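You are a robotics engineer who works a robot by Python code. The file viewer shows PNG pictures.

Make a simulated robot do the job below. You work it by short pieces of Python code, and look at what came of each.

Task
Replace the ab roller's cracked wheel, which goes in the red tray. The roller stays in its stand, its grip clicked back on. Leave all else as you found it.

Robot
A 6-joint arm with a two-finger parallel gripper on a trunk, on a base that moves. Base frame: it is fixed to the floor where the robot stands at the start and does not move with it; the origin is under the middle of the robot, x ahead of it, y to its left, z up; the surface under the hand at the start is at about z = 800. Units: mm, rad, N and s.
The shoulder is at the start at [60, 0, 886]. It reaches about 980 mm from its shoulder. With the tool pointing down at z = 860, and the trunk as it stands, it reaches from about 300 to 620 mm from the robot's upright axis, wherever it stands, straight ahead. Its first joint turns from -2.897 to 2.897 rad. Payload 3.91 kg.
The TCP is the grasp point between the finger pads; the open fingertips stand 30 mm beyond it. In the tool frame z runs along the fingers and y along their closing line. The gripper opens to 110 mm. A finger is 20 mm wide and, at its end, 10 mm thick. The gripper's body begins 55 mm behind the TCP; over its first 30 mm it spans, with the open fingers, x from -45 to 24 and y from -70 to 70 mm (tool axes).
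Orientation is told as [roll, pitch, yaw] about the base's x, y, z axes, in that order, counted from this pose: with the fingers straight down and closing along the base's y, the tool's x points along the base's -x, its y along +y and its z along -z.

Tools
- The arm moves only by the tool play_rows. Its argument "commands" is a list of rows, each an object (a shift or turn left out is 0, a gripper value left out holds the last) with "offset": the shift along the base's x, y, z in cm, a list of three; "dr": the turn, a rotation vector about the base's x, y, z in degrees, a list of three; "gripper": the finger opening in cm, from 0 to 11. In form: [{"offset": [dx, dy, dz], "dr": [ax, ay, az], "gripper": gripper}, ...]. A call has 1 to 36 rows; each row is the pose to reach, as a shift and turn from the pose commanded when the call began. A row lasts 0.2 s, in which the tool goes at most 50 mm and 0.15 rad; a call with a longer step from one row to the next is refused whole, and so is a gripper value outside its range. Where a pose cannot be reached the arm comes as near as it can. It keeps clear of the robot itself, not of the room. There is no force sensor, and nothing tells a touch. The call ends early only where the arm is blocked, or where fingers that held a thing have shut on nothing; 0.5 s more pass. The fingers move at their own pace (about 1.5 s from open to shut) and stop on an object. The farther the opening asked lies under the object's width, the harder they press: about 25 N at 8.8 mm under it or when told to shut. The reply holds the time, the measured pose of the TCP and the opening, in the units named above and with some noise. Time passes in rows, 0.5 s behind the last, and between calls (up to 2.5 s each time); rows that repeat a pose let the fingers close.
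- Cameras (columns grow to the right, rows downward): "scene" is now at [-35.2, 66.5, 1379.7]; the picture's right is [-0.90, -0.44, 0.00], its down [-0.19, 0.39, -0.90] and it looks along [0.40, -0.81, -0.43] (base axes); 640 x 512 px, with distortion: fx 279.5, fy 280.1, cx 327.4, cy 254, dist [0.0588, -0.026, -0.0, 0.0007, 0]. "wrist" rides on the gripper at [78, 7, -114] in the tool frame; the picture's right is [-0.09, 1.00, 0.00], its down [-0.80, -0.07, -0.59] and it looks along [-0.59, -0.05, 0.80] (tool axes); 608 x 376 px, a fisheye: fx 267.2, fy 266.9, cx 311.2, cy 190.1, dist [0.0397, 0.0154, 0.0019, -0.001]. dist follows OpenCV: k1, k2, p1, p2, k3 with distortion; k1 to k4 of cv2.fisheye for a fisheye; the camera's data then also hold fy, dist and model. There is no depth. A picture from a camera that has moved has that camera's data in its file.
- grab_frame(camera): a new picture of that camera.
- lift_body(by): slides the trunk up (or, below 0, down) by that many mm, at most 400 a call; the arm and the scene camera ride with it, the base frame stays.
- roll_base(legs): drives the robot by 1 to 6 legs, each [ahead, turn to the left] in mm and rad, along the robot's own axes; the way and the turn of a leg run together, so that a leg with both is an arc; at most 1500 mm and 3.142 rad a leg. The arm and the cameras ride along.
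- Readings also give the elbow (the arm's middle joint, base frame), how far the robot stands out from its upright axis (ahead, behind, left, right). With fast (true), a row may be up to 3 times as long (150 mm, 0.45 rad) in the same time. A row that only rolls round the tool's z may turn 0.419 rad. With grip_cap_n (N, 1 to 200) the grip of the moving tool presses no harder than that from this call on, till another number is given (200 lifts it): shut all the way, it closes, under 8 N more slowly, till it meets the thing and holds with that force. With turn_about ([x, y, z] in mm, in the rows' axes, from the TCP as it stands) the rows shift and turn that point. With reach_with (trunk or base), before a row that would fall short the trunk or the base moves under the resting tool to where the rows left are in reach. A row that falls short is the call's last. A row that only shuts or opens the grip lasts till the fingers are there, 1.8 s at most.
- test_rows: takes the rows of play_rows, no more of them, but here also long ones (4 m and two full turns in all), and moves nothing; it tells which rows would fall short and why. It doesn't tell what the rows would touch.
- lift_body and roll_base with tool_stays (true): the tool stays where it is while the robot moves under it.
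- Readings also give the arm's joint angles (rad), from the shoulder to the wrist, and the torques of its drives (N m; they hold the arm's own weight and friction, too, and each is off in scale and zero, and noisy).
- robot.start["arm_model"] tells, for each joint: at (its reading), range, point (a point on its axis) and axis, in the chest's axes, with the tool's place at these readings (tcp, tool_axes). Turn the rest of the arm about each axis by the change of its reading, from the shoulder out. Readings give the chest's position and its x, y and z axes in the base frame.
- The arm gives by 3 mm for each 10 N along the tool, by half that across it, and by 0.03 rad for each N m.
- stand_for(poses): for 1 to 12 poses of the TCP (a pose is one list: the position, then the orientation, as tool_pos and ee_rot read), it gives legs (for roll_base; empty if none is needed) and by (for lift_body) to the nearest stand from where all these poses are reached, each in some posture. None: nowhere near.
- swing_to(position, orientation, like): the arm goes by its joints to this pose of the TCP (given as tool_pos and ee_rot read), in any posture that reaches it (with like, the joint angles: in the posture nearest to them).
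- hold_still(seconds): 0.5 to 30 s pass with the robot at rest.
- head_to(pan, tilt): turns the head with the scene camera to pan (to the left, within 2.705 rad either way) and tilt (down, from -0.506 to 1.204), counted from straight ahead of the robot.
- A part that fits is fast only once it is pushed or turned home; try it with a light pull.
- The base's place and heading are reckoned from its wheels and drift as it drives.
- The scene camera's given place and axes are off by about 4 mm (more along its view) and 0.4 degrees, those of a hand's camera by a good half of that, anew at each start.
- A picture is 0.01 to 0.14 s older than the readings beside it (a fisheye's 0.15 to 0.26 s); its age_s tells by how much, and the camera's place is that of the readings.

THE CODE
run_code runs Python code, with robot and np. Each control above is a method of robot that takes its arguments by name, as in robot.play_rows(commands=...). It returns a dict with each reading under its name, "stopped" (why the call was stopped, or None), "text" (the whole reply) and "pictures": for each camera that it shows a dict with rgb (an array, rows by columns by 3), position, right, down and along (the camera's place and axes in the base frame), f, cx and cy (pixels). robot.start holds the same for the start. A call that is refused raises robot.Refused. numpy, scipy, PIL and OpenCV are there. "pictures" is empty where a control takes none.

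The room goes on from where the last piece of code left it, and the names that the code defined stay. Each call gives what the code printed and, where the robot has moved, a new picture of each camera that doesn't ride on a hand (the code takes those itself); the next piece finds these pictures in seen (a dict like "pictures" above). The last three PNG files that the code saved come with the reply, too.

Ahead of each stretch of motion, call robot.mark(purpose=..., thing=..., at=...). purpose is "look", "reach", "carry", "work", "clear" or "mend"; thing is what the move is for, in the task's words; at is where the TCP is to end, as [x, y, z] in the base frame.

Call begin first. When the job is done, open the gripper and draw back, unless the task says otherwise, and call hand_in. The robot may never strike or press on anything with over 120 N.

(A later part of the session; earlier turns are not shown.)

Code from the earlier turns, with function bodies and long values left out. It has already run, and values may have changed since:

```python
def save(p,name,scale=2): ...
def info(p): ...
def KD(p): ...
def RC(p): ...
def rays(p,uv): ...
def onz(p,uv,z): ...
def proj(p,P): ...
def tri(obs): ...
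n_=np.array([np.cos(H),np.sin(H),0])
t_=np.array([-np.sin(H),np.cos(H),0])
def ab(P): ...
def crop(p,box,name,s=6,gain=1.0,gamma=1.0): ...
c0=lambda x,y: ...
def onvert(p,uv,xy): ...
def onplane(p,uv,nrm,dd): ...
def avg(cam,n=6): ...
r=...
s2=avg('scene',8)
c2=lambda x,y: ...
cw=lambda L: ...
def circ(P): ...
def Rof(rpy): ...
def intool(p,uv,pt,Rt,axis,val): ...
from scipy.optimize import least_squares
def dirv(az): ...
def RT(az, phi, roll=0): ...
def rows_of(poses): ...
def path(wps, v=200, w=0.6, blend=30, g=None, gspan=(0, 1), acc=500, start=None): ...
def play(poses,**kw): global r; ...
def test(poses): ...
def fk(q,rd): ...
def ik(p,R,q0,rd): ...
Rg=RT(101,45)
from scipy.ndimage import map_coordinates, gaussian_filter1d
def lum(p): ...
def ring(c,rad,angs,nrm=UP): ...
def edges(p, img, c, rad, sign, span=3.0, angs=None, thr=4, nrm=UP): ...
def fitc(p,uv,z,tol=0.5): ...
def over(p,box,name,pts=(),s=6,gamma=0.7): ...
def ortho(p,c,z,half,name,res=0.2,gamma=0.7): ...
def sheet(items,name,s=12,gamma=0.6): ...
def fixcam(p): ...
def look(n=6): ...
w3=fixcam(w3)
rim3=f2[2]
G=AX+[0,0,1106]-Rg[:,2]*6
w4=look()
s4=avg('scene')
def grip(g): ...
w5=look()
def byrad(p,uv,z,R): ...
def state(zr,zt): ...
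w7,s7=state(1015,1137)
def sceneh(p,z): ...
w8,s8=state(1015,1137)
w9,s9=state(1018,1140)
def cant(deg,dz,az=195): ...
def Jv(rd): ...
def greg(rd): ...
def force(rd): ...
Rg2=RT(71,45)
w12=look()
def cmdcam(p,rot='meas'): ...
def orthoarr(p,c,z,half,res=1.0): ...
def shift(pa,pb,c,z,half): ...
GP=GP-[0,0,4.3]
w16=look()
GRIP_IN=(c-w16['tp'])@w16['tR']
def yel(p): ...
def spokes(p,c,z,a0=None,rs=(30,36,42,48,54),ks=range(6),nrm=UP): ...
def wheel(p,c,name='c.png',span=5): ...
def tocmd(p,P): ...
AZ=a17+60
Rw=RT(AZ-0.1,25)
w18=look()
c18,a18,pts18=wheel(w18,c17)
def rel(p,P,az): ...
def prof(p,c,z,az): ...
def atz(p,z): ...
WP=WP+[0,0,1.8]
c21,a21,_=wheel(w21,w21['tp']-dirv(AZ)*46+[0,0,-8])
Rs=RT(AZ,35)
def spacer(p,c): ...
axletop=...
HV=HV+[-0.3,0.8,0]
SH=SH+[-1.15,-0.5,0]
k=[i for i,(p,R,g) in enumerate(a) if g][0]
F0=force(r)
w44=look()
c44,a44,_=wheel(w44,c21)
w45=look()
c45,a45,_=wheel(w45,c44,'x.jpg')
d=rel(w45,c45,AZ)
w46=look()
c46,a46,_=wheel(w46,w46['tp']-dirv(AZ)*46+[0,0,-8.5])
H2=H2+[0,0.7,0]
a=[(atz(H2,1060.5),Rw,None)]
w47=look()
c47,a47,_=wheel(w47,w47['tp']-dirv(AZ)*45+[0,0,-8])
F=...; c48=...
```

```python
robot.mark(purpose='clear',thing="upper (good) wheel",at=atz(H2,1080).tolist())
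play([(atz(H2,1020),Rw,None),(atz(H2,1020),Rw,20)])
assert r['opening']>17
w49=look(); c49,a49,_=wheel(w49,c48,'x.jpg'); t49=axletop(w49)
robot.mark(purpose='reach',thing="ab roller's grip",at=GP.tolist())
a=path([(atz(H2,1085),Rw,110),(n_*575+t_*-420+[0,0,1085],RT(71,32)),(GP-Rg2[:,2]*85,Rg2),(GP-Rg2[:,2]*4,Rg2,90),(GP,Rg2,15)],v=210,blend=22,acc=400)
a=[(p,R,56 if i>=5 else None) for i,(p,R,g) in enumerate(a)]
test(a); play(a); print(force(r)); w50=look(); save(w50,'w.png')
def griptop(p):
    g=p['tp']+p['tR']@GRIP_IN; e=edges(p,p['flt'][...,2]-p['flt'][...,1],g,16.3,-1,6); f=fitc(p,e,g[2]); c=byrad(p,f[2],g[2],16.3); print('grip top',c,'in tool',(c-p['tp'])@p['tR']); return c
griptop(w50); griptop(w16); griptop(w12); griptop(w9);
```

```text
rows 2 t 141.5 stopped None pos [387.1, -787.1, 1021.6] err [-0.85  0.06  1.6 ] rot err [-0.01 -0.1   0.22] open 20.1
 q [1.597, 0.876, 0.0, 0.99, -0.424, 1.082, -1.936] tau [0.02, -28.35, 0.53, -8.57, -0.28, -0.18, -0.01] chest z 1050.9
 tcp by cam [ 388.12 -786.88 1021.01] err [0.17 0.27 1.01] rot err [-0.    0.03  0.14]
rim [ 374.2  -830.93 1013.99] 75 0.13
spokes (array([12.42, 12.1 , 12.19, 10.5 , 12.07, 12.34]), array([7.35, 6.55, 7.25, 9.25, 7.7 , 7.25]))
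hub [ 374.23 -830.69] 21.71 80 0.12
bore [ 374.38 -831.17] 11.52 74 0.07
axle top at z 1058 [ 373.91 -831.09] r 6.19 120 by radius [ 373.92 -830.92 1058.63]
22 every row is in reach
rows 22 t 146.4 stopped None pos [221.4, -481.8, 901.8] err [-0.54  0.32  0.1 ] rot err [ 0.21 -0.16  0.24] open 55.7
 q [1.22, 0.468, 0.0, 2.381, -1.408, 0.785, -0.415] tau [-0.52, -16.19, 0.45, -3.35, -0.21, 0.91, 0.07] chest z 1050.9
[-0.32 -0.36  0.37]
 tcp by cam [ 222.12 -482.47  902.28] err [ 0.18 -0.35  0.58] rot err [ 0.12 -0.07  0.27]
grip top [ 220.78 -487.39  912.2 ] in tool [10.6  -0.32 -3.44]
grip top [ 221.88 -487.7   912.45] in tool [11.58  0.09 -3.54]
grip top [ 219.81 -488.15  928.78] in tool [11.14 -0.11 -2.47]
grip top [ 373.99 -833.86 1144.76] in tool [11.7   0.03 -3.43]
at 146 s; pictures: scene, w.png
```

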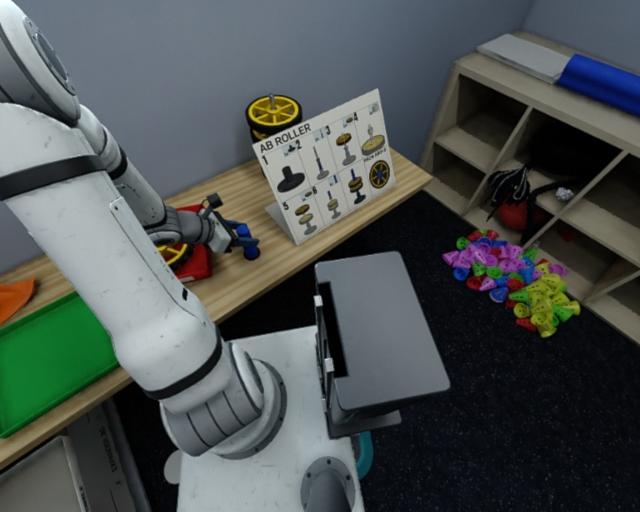

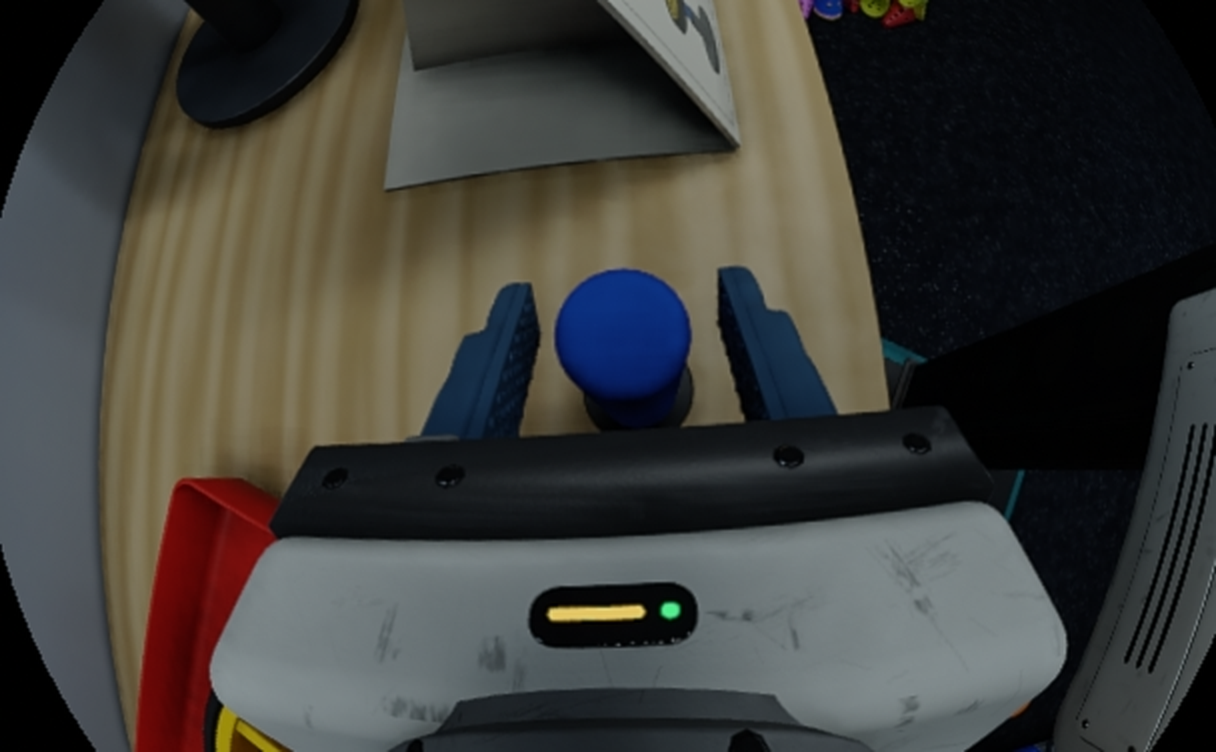

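```python
play(grip(0))
assert 31<r['opening']<34
GH=atz(G,1171)+[0,0.5,0]
robot.mark(purpose='carry',thing="ab roller's grip (back onto the axle)",at=atz(GH,1127).tolist())
a=path([(GP+[0,0,40],Rg2,120),(GP+[0,0,210],Rg2),(n_*515+t_*-455+[0,0,1215],RT(85,45)),(atz(GH,1208),Rg,160),(GH+[0,0,4],Rg,60),(GH,Rg,7)],v=210,blend=20,acc=400)
test(a); play(a); print(force(r)); w51=look(); s51=avg('scene')
def gripalign(p,zr):
    t=griptop(p); g=t-[0,0,113]
    e=edges(p,lum(p),[374,-832,zr],73.4,-1,5); f=fitc(p,e,zr); c=byrad(p,f[2],zr,73.4)
    print(' rim',c,len(f[2]),'rim - top',c-t,'in tool (level)',(c-p['tp'])@p['tR']@Rg.T,'top',(t-p['tp'])@p['tR']@Rg.T); return c-t
for p,z in((w4,1014),(w5,1023),(w7,1015),(w9,1021)):
    try: gripalign(p,z)
    except Exception as ex: print(ex)
gripalign(w51,1014)
sheet([(w9,(270,125,355,220)),(w51,(270,125,355,220))],'c.png',s=9,gamma=0.45); crop(s51,(230,30,320,140),'c2.png',9,gamma=0.8)
```

```text
rows 1 t 147.3 stopped None pos [221.5, -481.8, 901.6] err [-0.44  0.32 -0.1 ] rot err [ 0.23 -0.12  0.2 ] open 32.9
 q [1.22, 0.468, 0.0, 2.381, -1.408, 0.785, -0.415] tau [-0.24, -15.6, 0.41, -3.64, -0.13, 0.68, 0.02] chest z 1051.0
25 every row is in reach
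rows 25 t 152.8 stopped None pos [372.6, -826.7, 1171.6] err [-0.15 -0.55  0.6 ] rot err [ 0.16 -0.09  0.08] open 32.9
 q [1.655, 0.632, 0.0, 1.134, -0.52, 0.721, -2.379] tau [-0.23, -25.2, 0.69, -9.4, -0.28, -0.67, -0.03] chest z 1050.9
[ 0.4  -0.69  0.05]
 tcp by cam [ 374.38 -826.59 1172.14] err [ 1.63 -0.44  1.14] rot err [-0.   -0.01 -0.16]
grip top [ 373.35 -832.59 1138.8 ] in tool [ 24.85   0.37 -16.48]
 rim [ 373.47 -832.75 1014.81] 34 rim - top [   0.12   -0.16 -123.99] in tool (level) [  1.04  -6.22 -94.77] top [ 0.76 -5.89 29.23]
grip top [ 374.4 -833.7 1146.2] in tool [11.69  0.04 -3.43]
 rim [ 374.04 -833.84 1023.97] 61 rim - top [  -0.37   -0.14 -122.23] in tool (level) [   0.87   -6.06 -111.54] top [ 1.08 -5.74 10.69]
grip top [ 373.96 -832.8  1137.94] in tool [11.69  0.05 -3.44]
 rim [ 373.58 -832.87 1015.47] 62 rim - top [  -0.37   -0.07 -122.47] in tool (level) [   0.89   -6.1  -111.77] top [ 1.06 -5.74 10.69]
grip top [ 373.99 -833.86 1144.76] in tool [11.7   0.03 -3.43]
 rim [ 373.74 -833.81 1022.54] 61 rim - top [  -0.25    0.04 -122.22] in tool (level) [   0.92   -5.96 -111.52] top [ 1.09 -5.75 10.69]
grip top [ 375.34 -832.06 1182.83] in tool [11.49  0.09 -3.64]
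 rim [ 377.7  -829.36 1028.25] 17 rim - top [   2.36    2.7  -154.58] in tool (level) [   3.31   -2.75 -143.89] top [ 0.97 -5.46 10.69]
at 153 s; pictures: scene, c.png, c2.png
```

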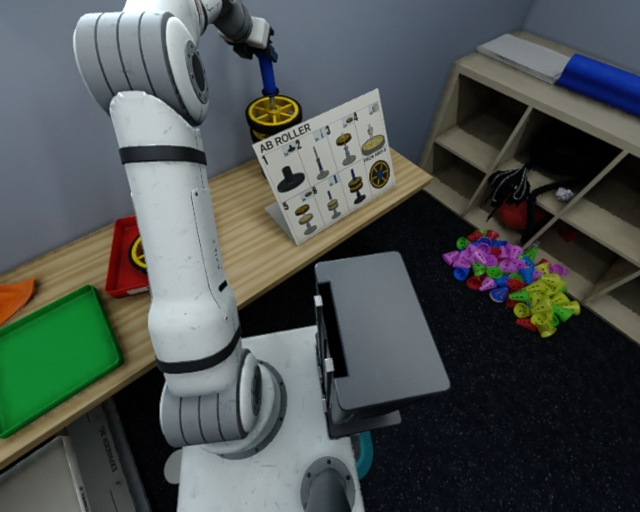

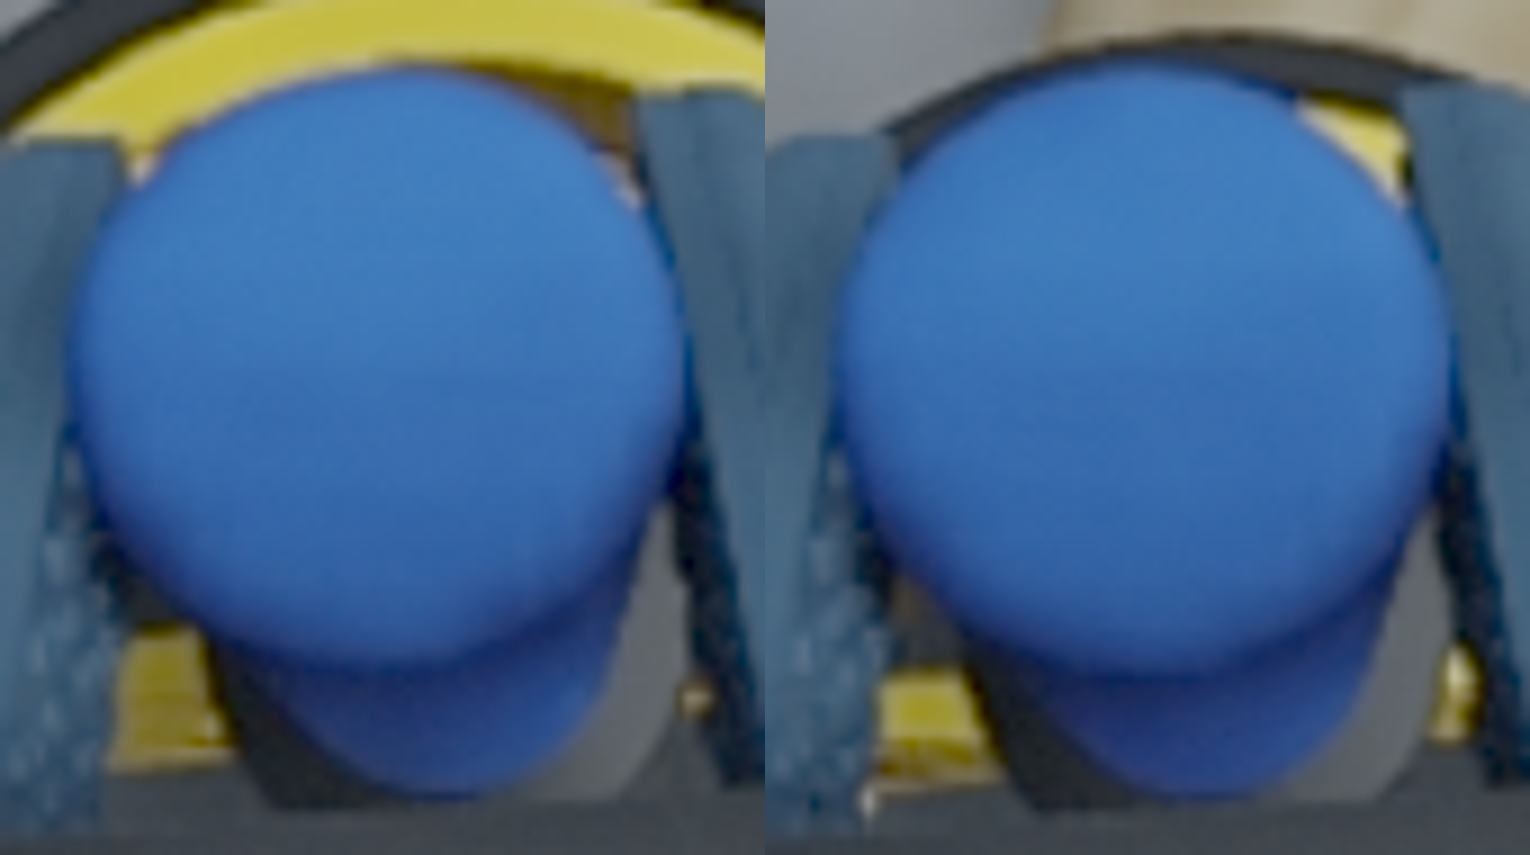

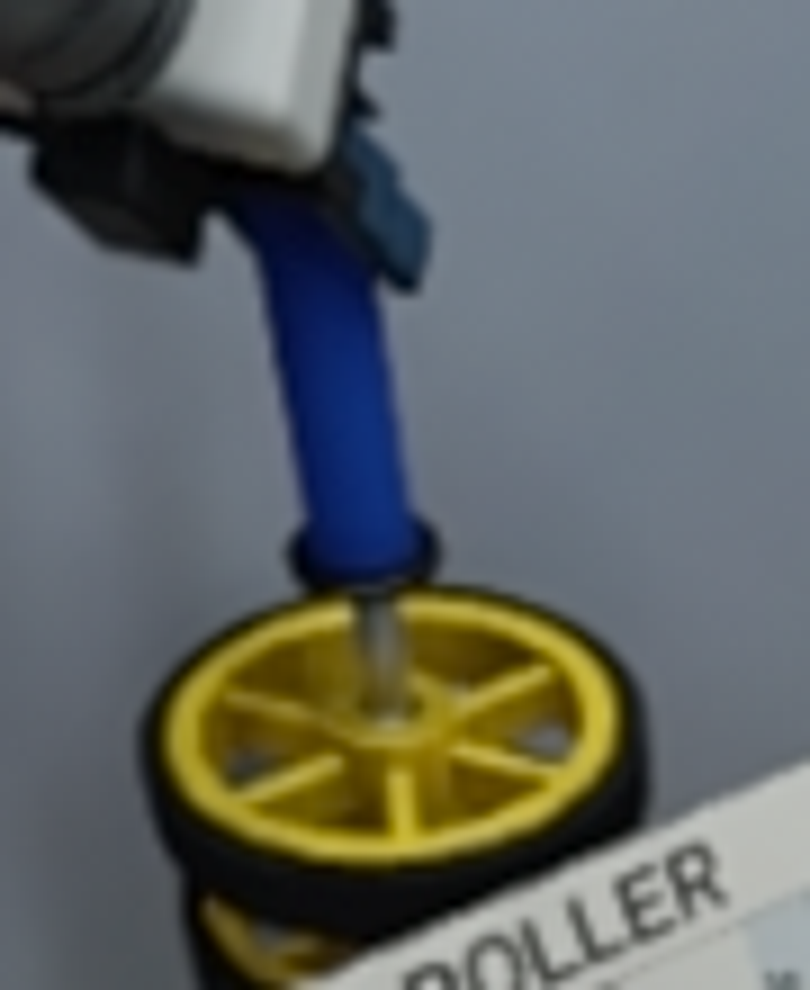

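```python
def tyre(p,c,R=None):
    e=edges(p,lum(p),c,83.5 if R is None else R,1,3,angs=np.arange(0,360,1.5),thr=8)
    if R is None:
        f=fitc(p,e,c[2],0.3); return f[0],f[1],f[2]
    P=onz(p,e,c[2])[:,:2]; s=least_squares(lambda x:np.linalg.norm(P-x,axis=1)-R,c[:2],loss='cauchy',f_scale=0.2); m=np.abs(s.fun)<0.5
    return s.x,s.fun[m].std(),e[m]
t9=tyre(w9,np.array([373.74,-833.81,1020.5])); print(t9[:2],len(t9[2]),'rel tcp',t9[0]-w9['tp'][:2])
t4=tyre(w4,np.array([373.47,-832.75,1012.8]),t9[1]); print(t4[:2],len(t4[2]),'rel tcp',t4[0]-w4['tp'][:2])
for z in (1012,1013.5):
    t51=tyre(w51,np.array([375.2,-832.3,z]),t9[1]); print(z,t51[:2],len(t51[2]),'rel tcp',t51[0]-w51['tp'][:2])
over(w51,(225,110,415,225),'c.png',[t51[2]],s=7)
print(sceneh(s51,1018),sceneh(s4,1018))
```

```text
(array([ 373.78, -833.95]), 84.49) 130 rel tcp [ 0.87 -5.87]
(array([ 373.76, -832.85]), np.float64(0.13311710895149087)) 105 rel tcp [ 1.21 -6.19]
1012 (array([ 376.4, -834.2]), np.float64(0.21176395148317528)) 85 rel tcp [ 2.02 -7.61]
1013.5 (array([ 376.54, -833.58]), np.float64(0.17426288480405067)) 90 rel tcp [ 2.16 -6.99]
[ 370.08 -827.73 1018.48] [ 369.42 -828.38 1017.92]
at 153 s; pictures: c.png
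```

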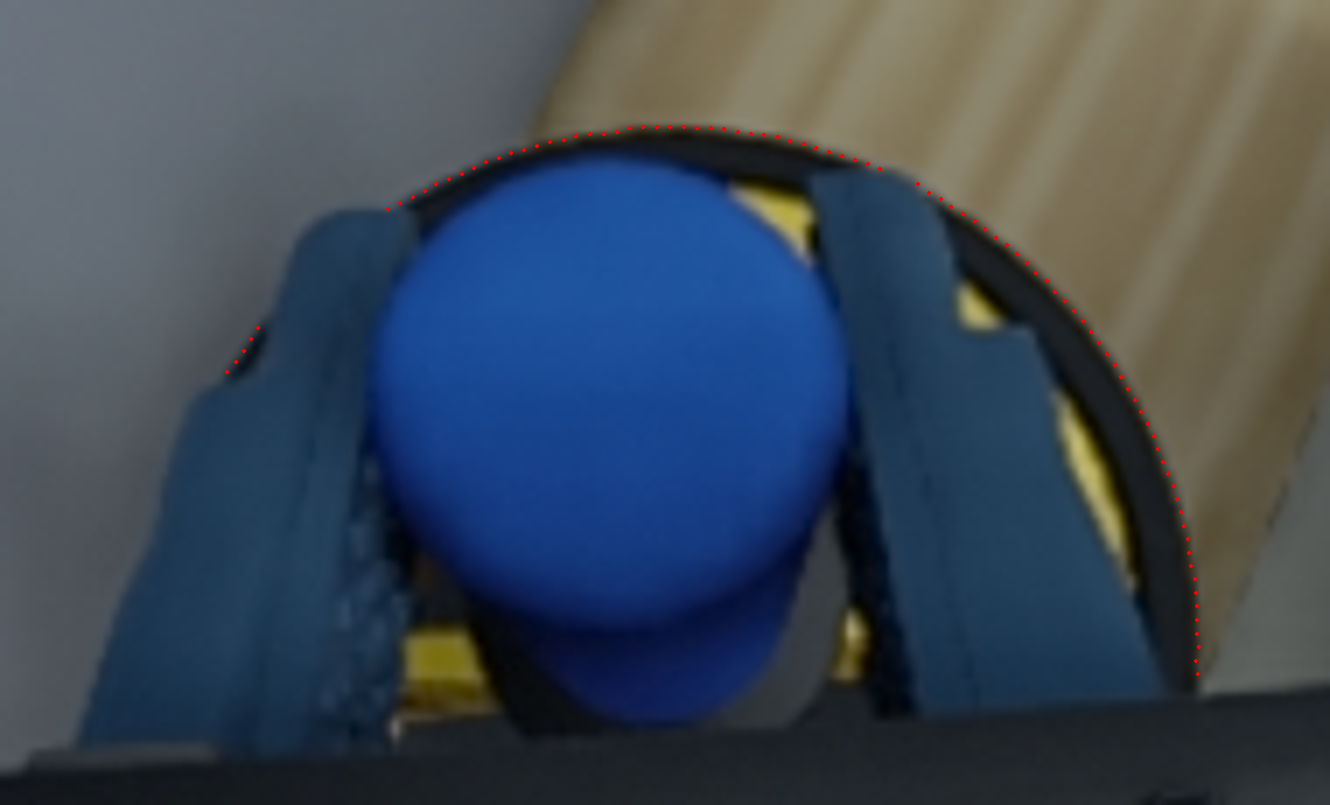

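```python
f=fitc(w51,t51[2],1013.85,0.4); print(f[0]-w51['tp'][:2],f[1],byrad(w51,t51[2],1013.85,t9[1])-w51['tp'])
for p,dz,cx in((w9,-113.6,(0.87,-5.87)),(w4,-96.8,(1.1,-6.2)),(w51,-158.3,(0.8,-5.6))):
    c=p['tp']+[cx[0],cx[1],dz]; s=np.arange(-9,9,0.05); out=[]
    for rr in ((28,31) if p is not w51 else (31,34)):
        v=np.mean([map_coordinates(lum(p),proj(p,c+dirv(12.2)*(rr+j)+s[:,None]*dirv(102.2))[:,::-1].T,order=1) for j in(-1,0,1)],0); g=gaussian_filter1d(v,8,order=1)
        m=(s>1)&(s<6); out.append((s[s<0][g[s<0].argmax()],s[m][g[m].argmin()]))
    print(np.array(out).ravel())
```

```text
[ 2.26 -6.55] 84.72 [   2.22   -6.47 -157.49]
[-3.05  3.05 -2.95  2.8 ]
[-3.55  3.1  -3.35  5.8 ]
[-2.35  4.05 -4.    3.05]
at 153 s; pictures: none, as the robot has not moved
```

```python
GH=GH+[0.9,-0.7,0]
a=[(atz(GH,1170),Rg,None)]
play(a+path([(atz(GH,1159),Rg)],v=18,acc=100,start=a[0][:2])); F=force(r); print('F',F)
if F[2]>-3 and r['tool_pos'][2]<1161.8:
    robot.mark(purpose='work',thing="ab roller's grip (press it home till it clicks)",at=atz(GH,1126.5).tolist())
    play(path([(atz(GH,1136),Rg),(atz(GH,1121),Rg,18)],v=45,acc=150,blend=3)); F=force(r); print('F',F)
w52=look(); s52=avg('scene'); 
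try: gripalign(w52,1014)
except Exception as ex: print(ex)
sheet([(s7,(230,30,320,140)),(s52,(230,30,320,140))],'c.png',s=8,gamma=0.8)
```

```text
rows 5 t 153.9 stopped None pos [372.1, -828.2, 1160.2] err [-1.55 -1.35  1.2 ] rot err [ 0.14 -0.01 -0.  ] open 32.9
 q [1.656, 0.637, 0.0, 1.155, -0.534, 0.698, -2.36] tau [0.01, -24.93, 0.22, -9.3, -0.41, -0.86, 0.06] chest z 1050.9
F [ 0.9  -2.09 -0.29]
rows 9 t 156.0 stopped None pos [372.7, -827.5, 1125.9] err [-0.95 -0.65  4.9 ] rot err [ 0.01  0.08 -0.07] open 32.9
 q [1.655, 0.654, 0.0, 1.22, -0.593, 0.63, -2.288] tau [-0.22, -17.98, 0.53, -5.03, 0.22, 0.07, 0.15] chest z 1051.4
F [ 1.38 -2.36 -9.54]
 tcp by cam [ 373.67 -827.14 1127.45] err [ 0.03 -0.29  6.45] rot err [-0.07  0.09 -0.11]
grip top [ 374.59 -832.6  1138.6 ] in tool [11.8   0.15 -3.96]
 rim [ 375.47 -833.49 1015.28] 62 rim - top [   0.88   -0.89 -123.32] in tool (level) [   1.98   -6.2  -112.18] top [ 0.91 -5.47 11.15]
at 156 s; pictures: scene, c.png
```

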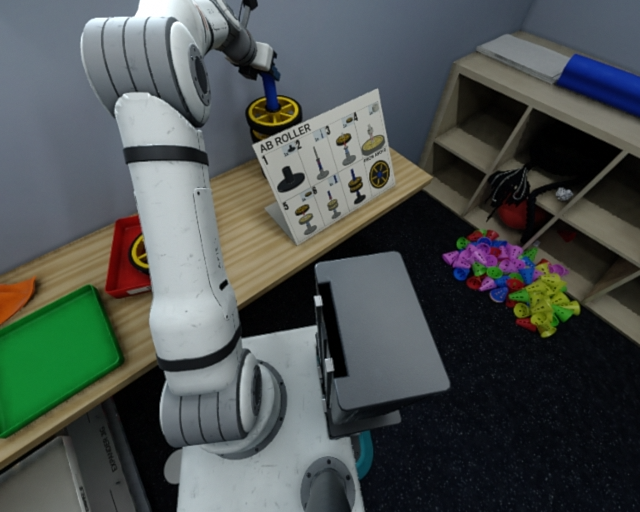

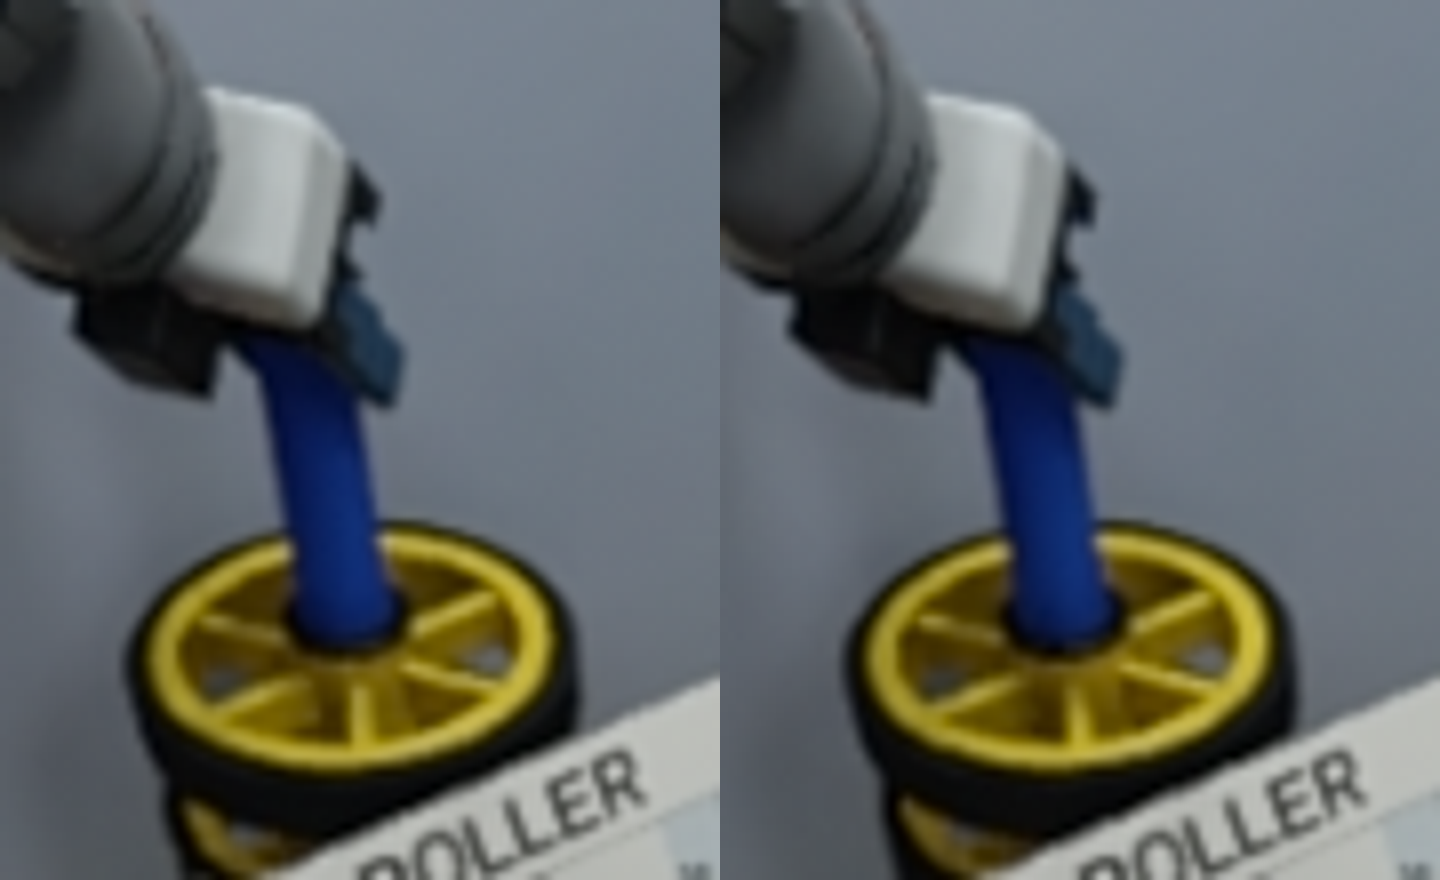

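```python
play(path([(atz(GH,1113),Rg)],v=15,acc=100)); F=force(r); print('F',F)
w53=look(); gripalign(w53,1014); gripalign(w8,1015);
```

```text
rows 4 t 157.1 stopped None pos [371.4, -825.8, 1127.0] err [-2.25  1.05 14.  ] rot err [-0.64 -0.17 -0.  ] open 32.9
 q [1.653, 0.651, 0.0, 1.23, -0.611, 0.616, -2.271] tau [-0.95, -8.79, 0.43, 0.79, 1.12, 1.31, 0.19] chest z 1051.2
F [  1.67  -1.17 -21.4 ]
 tcp by cam [ 374.38 -825.78 1125.35] err [ 0.73  1.07 12.35] rot err [-0.7  -0.09  0.09]
grip top [ 375.36 -831.18 1136.42] in tool [11.74  0.09 -3.81]
 rim [ 376.12 -832.68 1013.77] 62 rim - top [   0.76   -1.5  -122.65] in tool (level) [   1.56   -5.54 -111.66] top [ 0.99 -5.53 11.  ]
grip top [ 373.6  -831.14 1138.69] in tool [11.78  0.06 -3.56]
 rim [ 373.92 -831.85 1016.31] 62 rim - top [   0.33   -0.71 -122.38] in tool (level) [   0.99   -6.15 -111.54] top [ 1.05 -5.72 10.84]
at 157 s; pictures: scene
```

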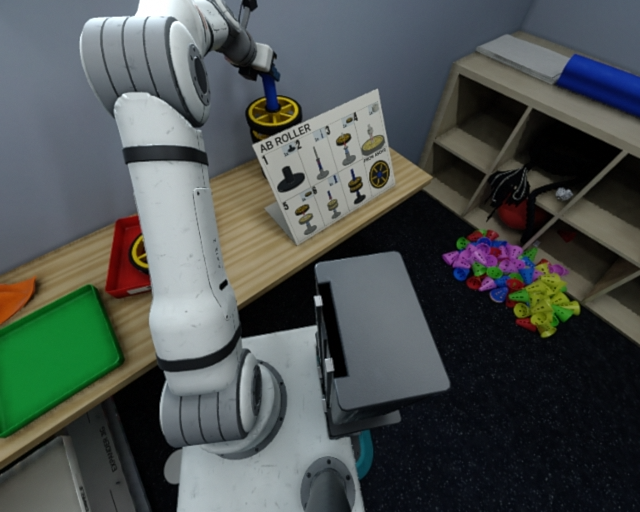

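```python
robot.mark(purpose='work',thing="ab roller's grip (check the click with a light pull)",at=atz(GH,1129).tolist())
play(path([(atz(GH,1125),Rg),(atz(GH,1129),Rg,7)],v=22,acc=100,blend=1)); F=force(r); print('F',F)
w54=look(); gripalign(w54,1015); s54=avg('scene'); print(sceneh(s54,1019))
```

```text
rows 7 t 158.8 stopped None pos [373.0, -827.2, 1127.1] err [-0.65 -0.35 -1.9 ] rot err [-0.07 -0.1   0.04] open 32.9
 q [1.656, 0.653, 0.0, 1.218, -0.59, 0.63, -2.29] tau [-0.1, -30.16, 0.4, -11.92, -0.68, -1.14, -0.03] chest z 1051.4
F [-0.05 -0.35  5.97]
 tcp by cam [ 374.61 -827.81 1126.04] err [ 0.96 -0.95 -2.96] rot err [-0.01 -0.01 -0.12]
grip top [ 375.61 -833.36 1136.81] in tool [11.61  0.07 -3.62]
 rim [ 376.09 -832.99 1014.43] 62 rim - top [   0.49    0.38 -122.38] in tool (level) [   1.47   -5.15 -111.61] top [ 1.01 -5.56 10.77]
[ 370.02 -827.79 1018.77]
at 159 s; pictures: scene
```

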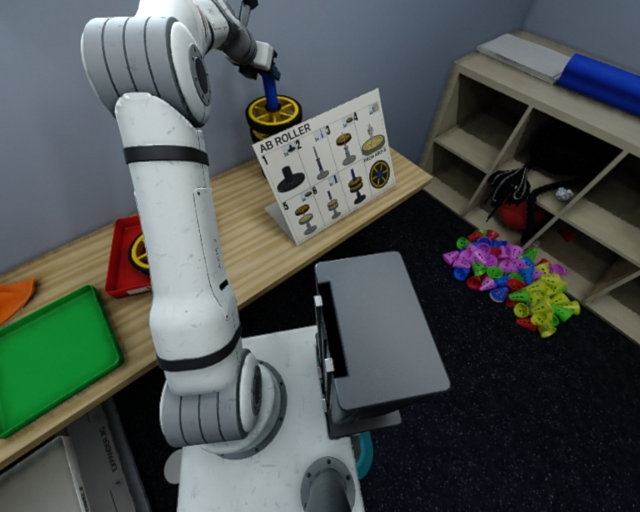

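```python
END=atz(GH,1125.5)-Rg[:,2]*110+t_*70
robot.mark(purpose='clear',thing="ab roller's grip",at=END.tolist())
play([(atz(GH,1125.5),Rg,None),(atz(GH,1125.5),Rg,70)])
assert r['opening']>55
play(path([(atz(GH,1125.5)-Rg[:,2]*80,Rg),(END,Rg)],v=140,acc=300,blend=25,g=110))
w55=look(); s55=avg('scene'); save(w55,'w.png')
e=edges(w55,lum(w55),[374,-832,1015],73.4,-1,3); f=fitc(w55,e,1015); print('rim now',f[:2],'at first',fitc(w3,rim3,1015)[:2]); print(sceneh(s55,1018))
sheet([(s2,(90,40,420,310)),(s55,(90,40,420,310))],'c.png',s=3,gamma=0.8)
sheet([(s2,(235,50,315,190)),(s55,(235,50,315,190))],'c2.png',s=8,gamma=0.8)
```

```text
rows 2 t 159.9 stopped None pos [374.0, -827.6, 1126.0] err [ 0.35 -0.75  0.5 ] rot err [ 0.07  0.05 -0.2 ] open 70.1
 q [1.655, 0.654, 0.0, 1.216, -0.588, 0.634, -2.29] tau [-0.14, -24.96, 0.5, -9.22, -0.39, -0.65, 0.05] chest z 1051.5
rows 9 t 162.1 stopped None pos [379.8, -685.4, 1202.5] err [-0.63 -1.48 -0.78] rot err [ 0.07  0.05 -0.2 ] open 109.8
 q [1.48, 0.349, 0.0, 1.499, -0.688, 0.75, -2.1] tau [-0.01, -18.78, 0.52, -9.15, -0.33, -0.37, -0.01] chest z 1051.5
 tcp by cam [ 379.75 -683.37 1203.26] err [-0.68  0.55 -0.02] rot err [-0.04 -0.03 -0.1 ]
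rim now (array([ 374.7 , -828.78]), 73.56) at first (array([ 374.36, -833.01]), 73.6)
[ 370.34 -827.48 1018.12]
at 162 s; pictures: scene, w.png, c.png, c2.png
```

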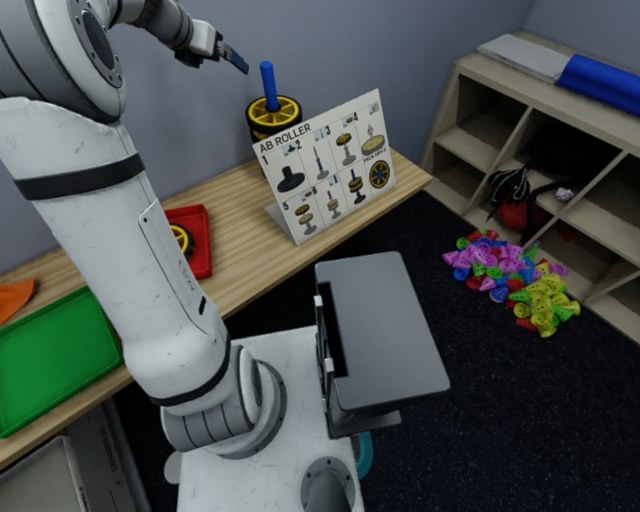

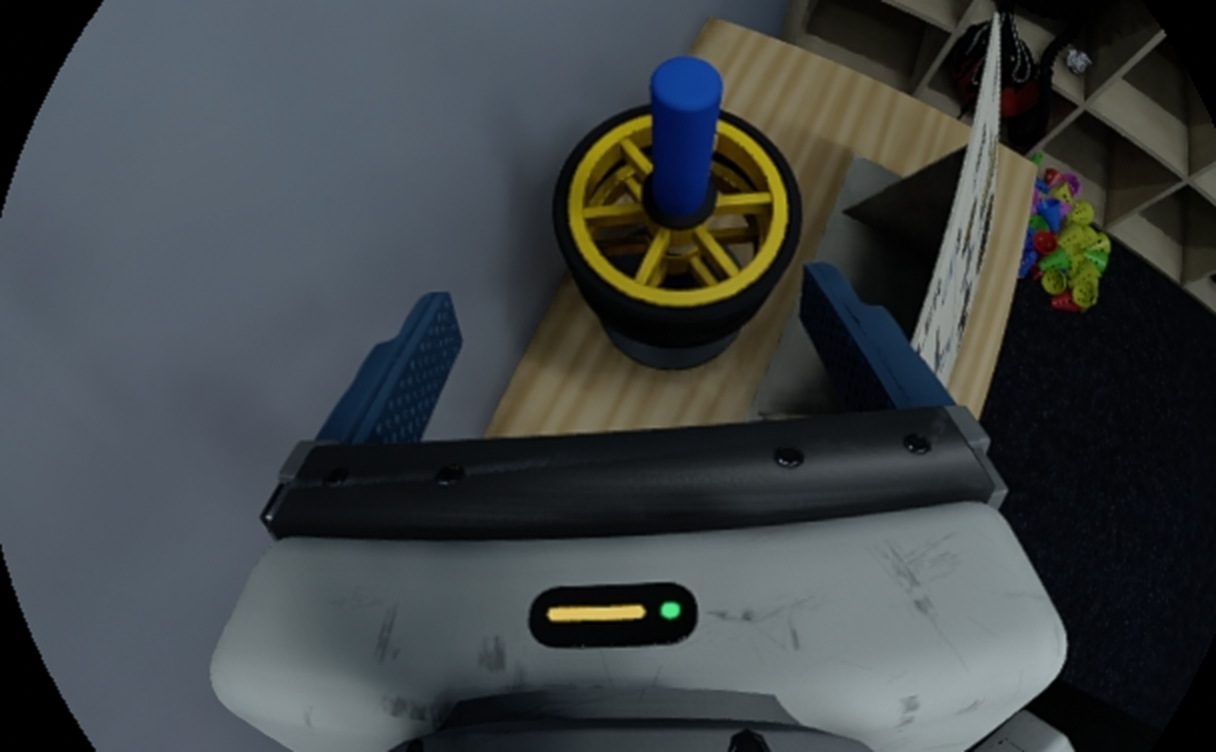

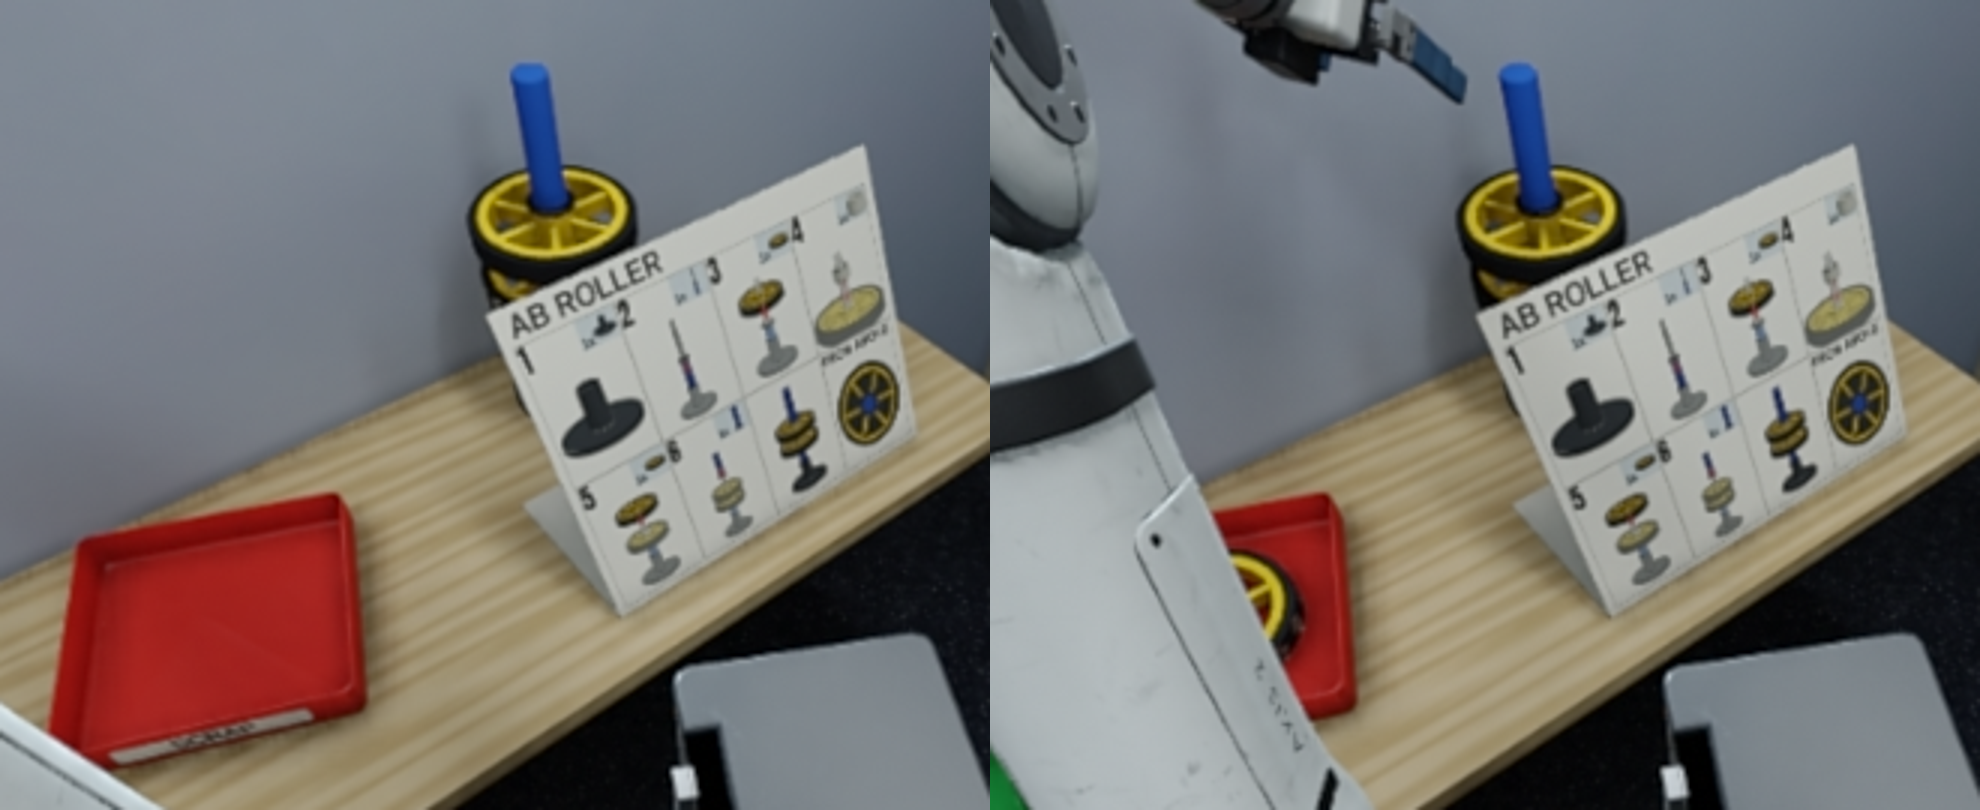

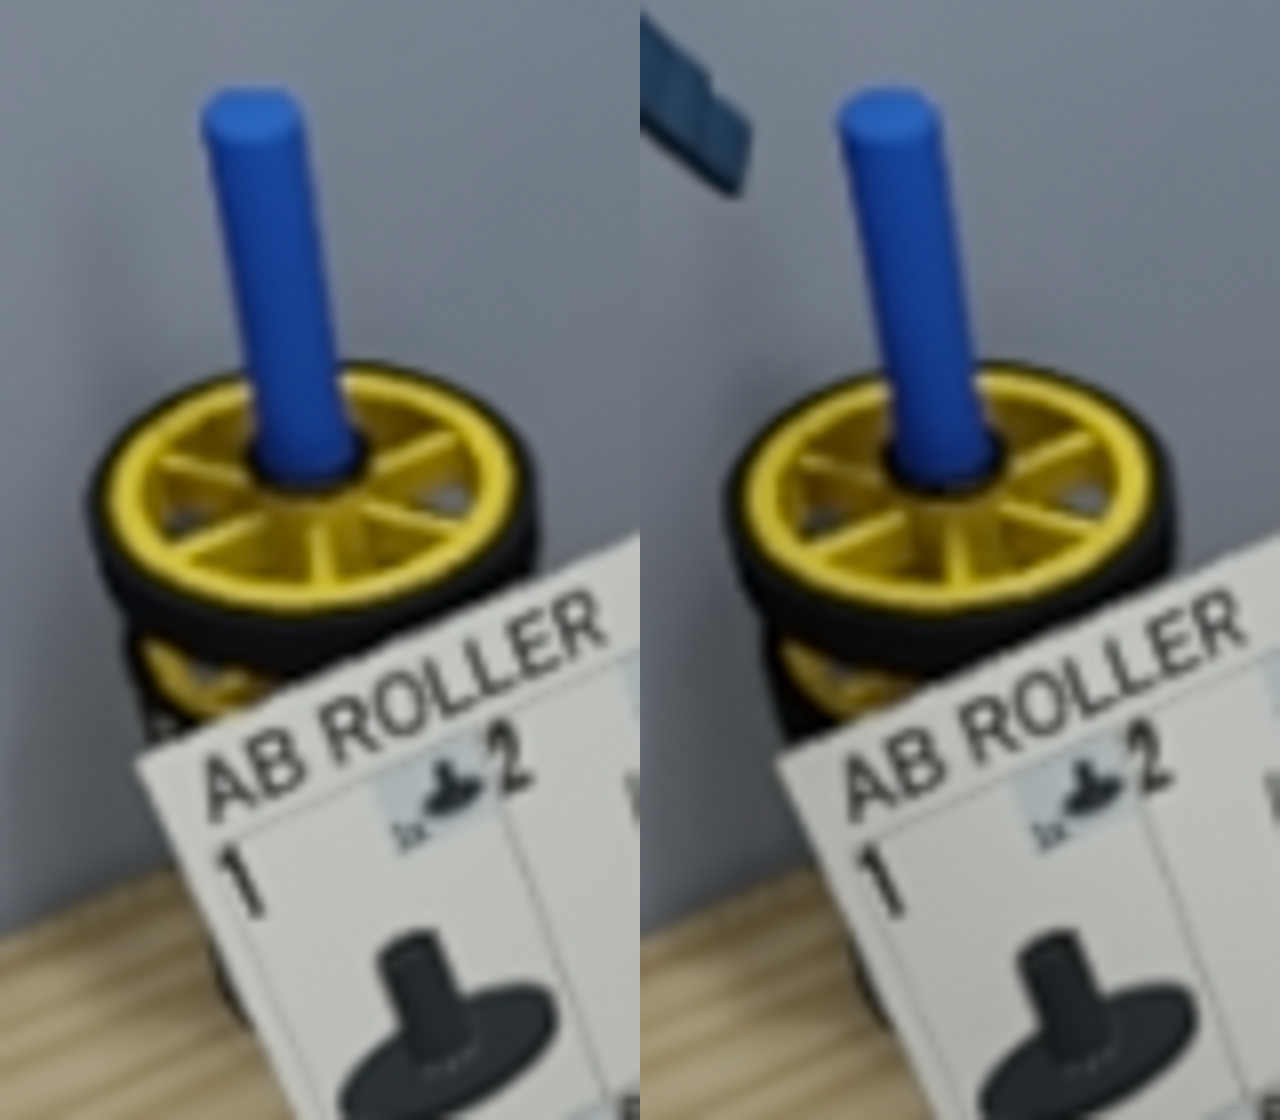

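Request:
hand_in()

```text
Handed in.
```

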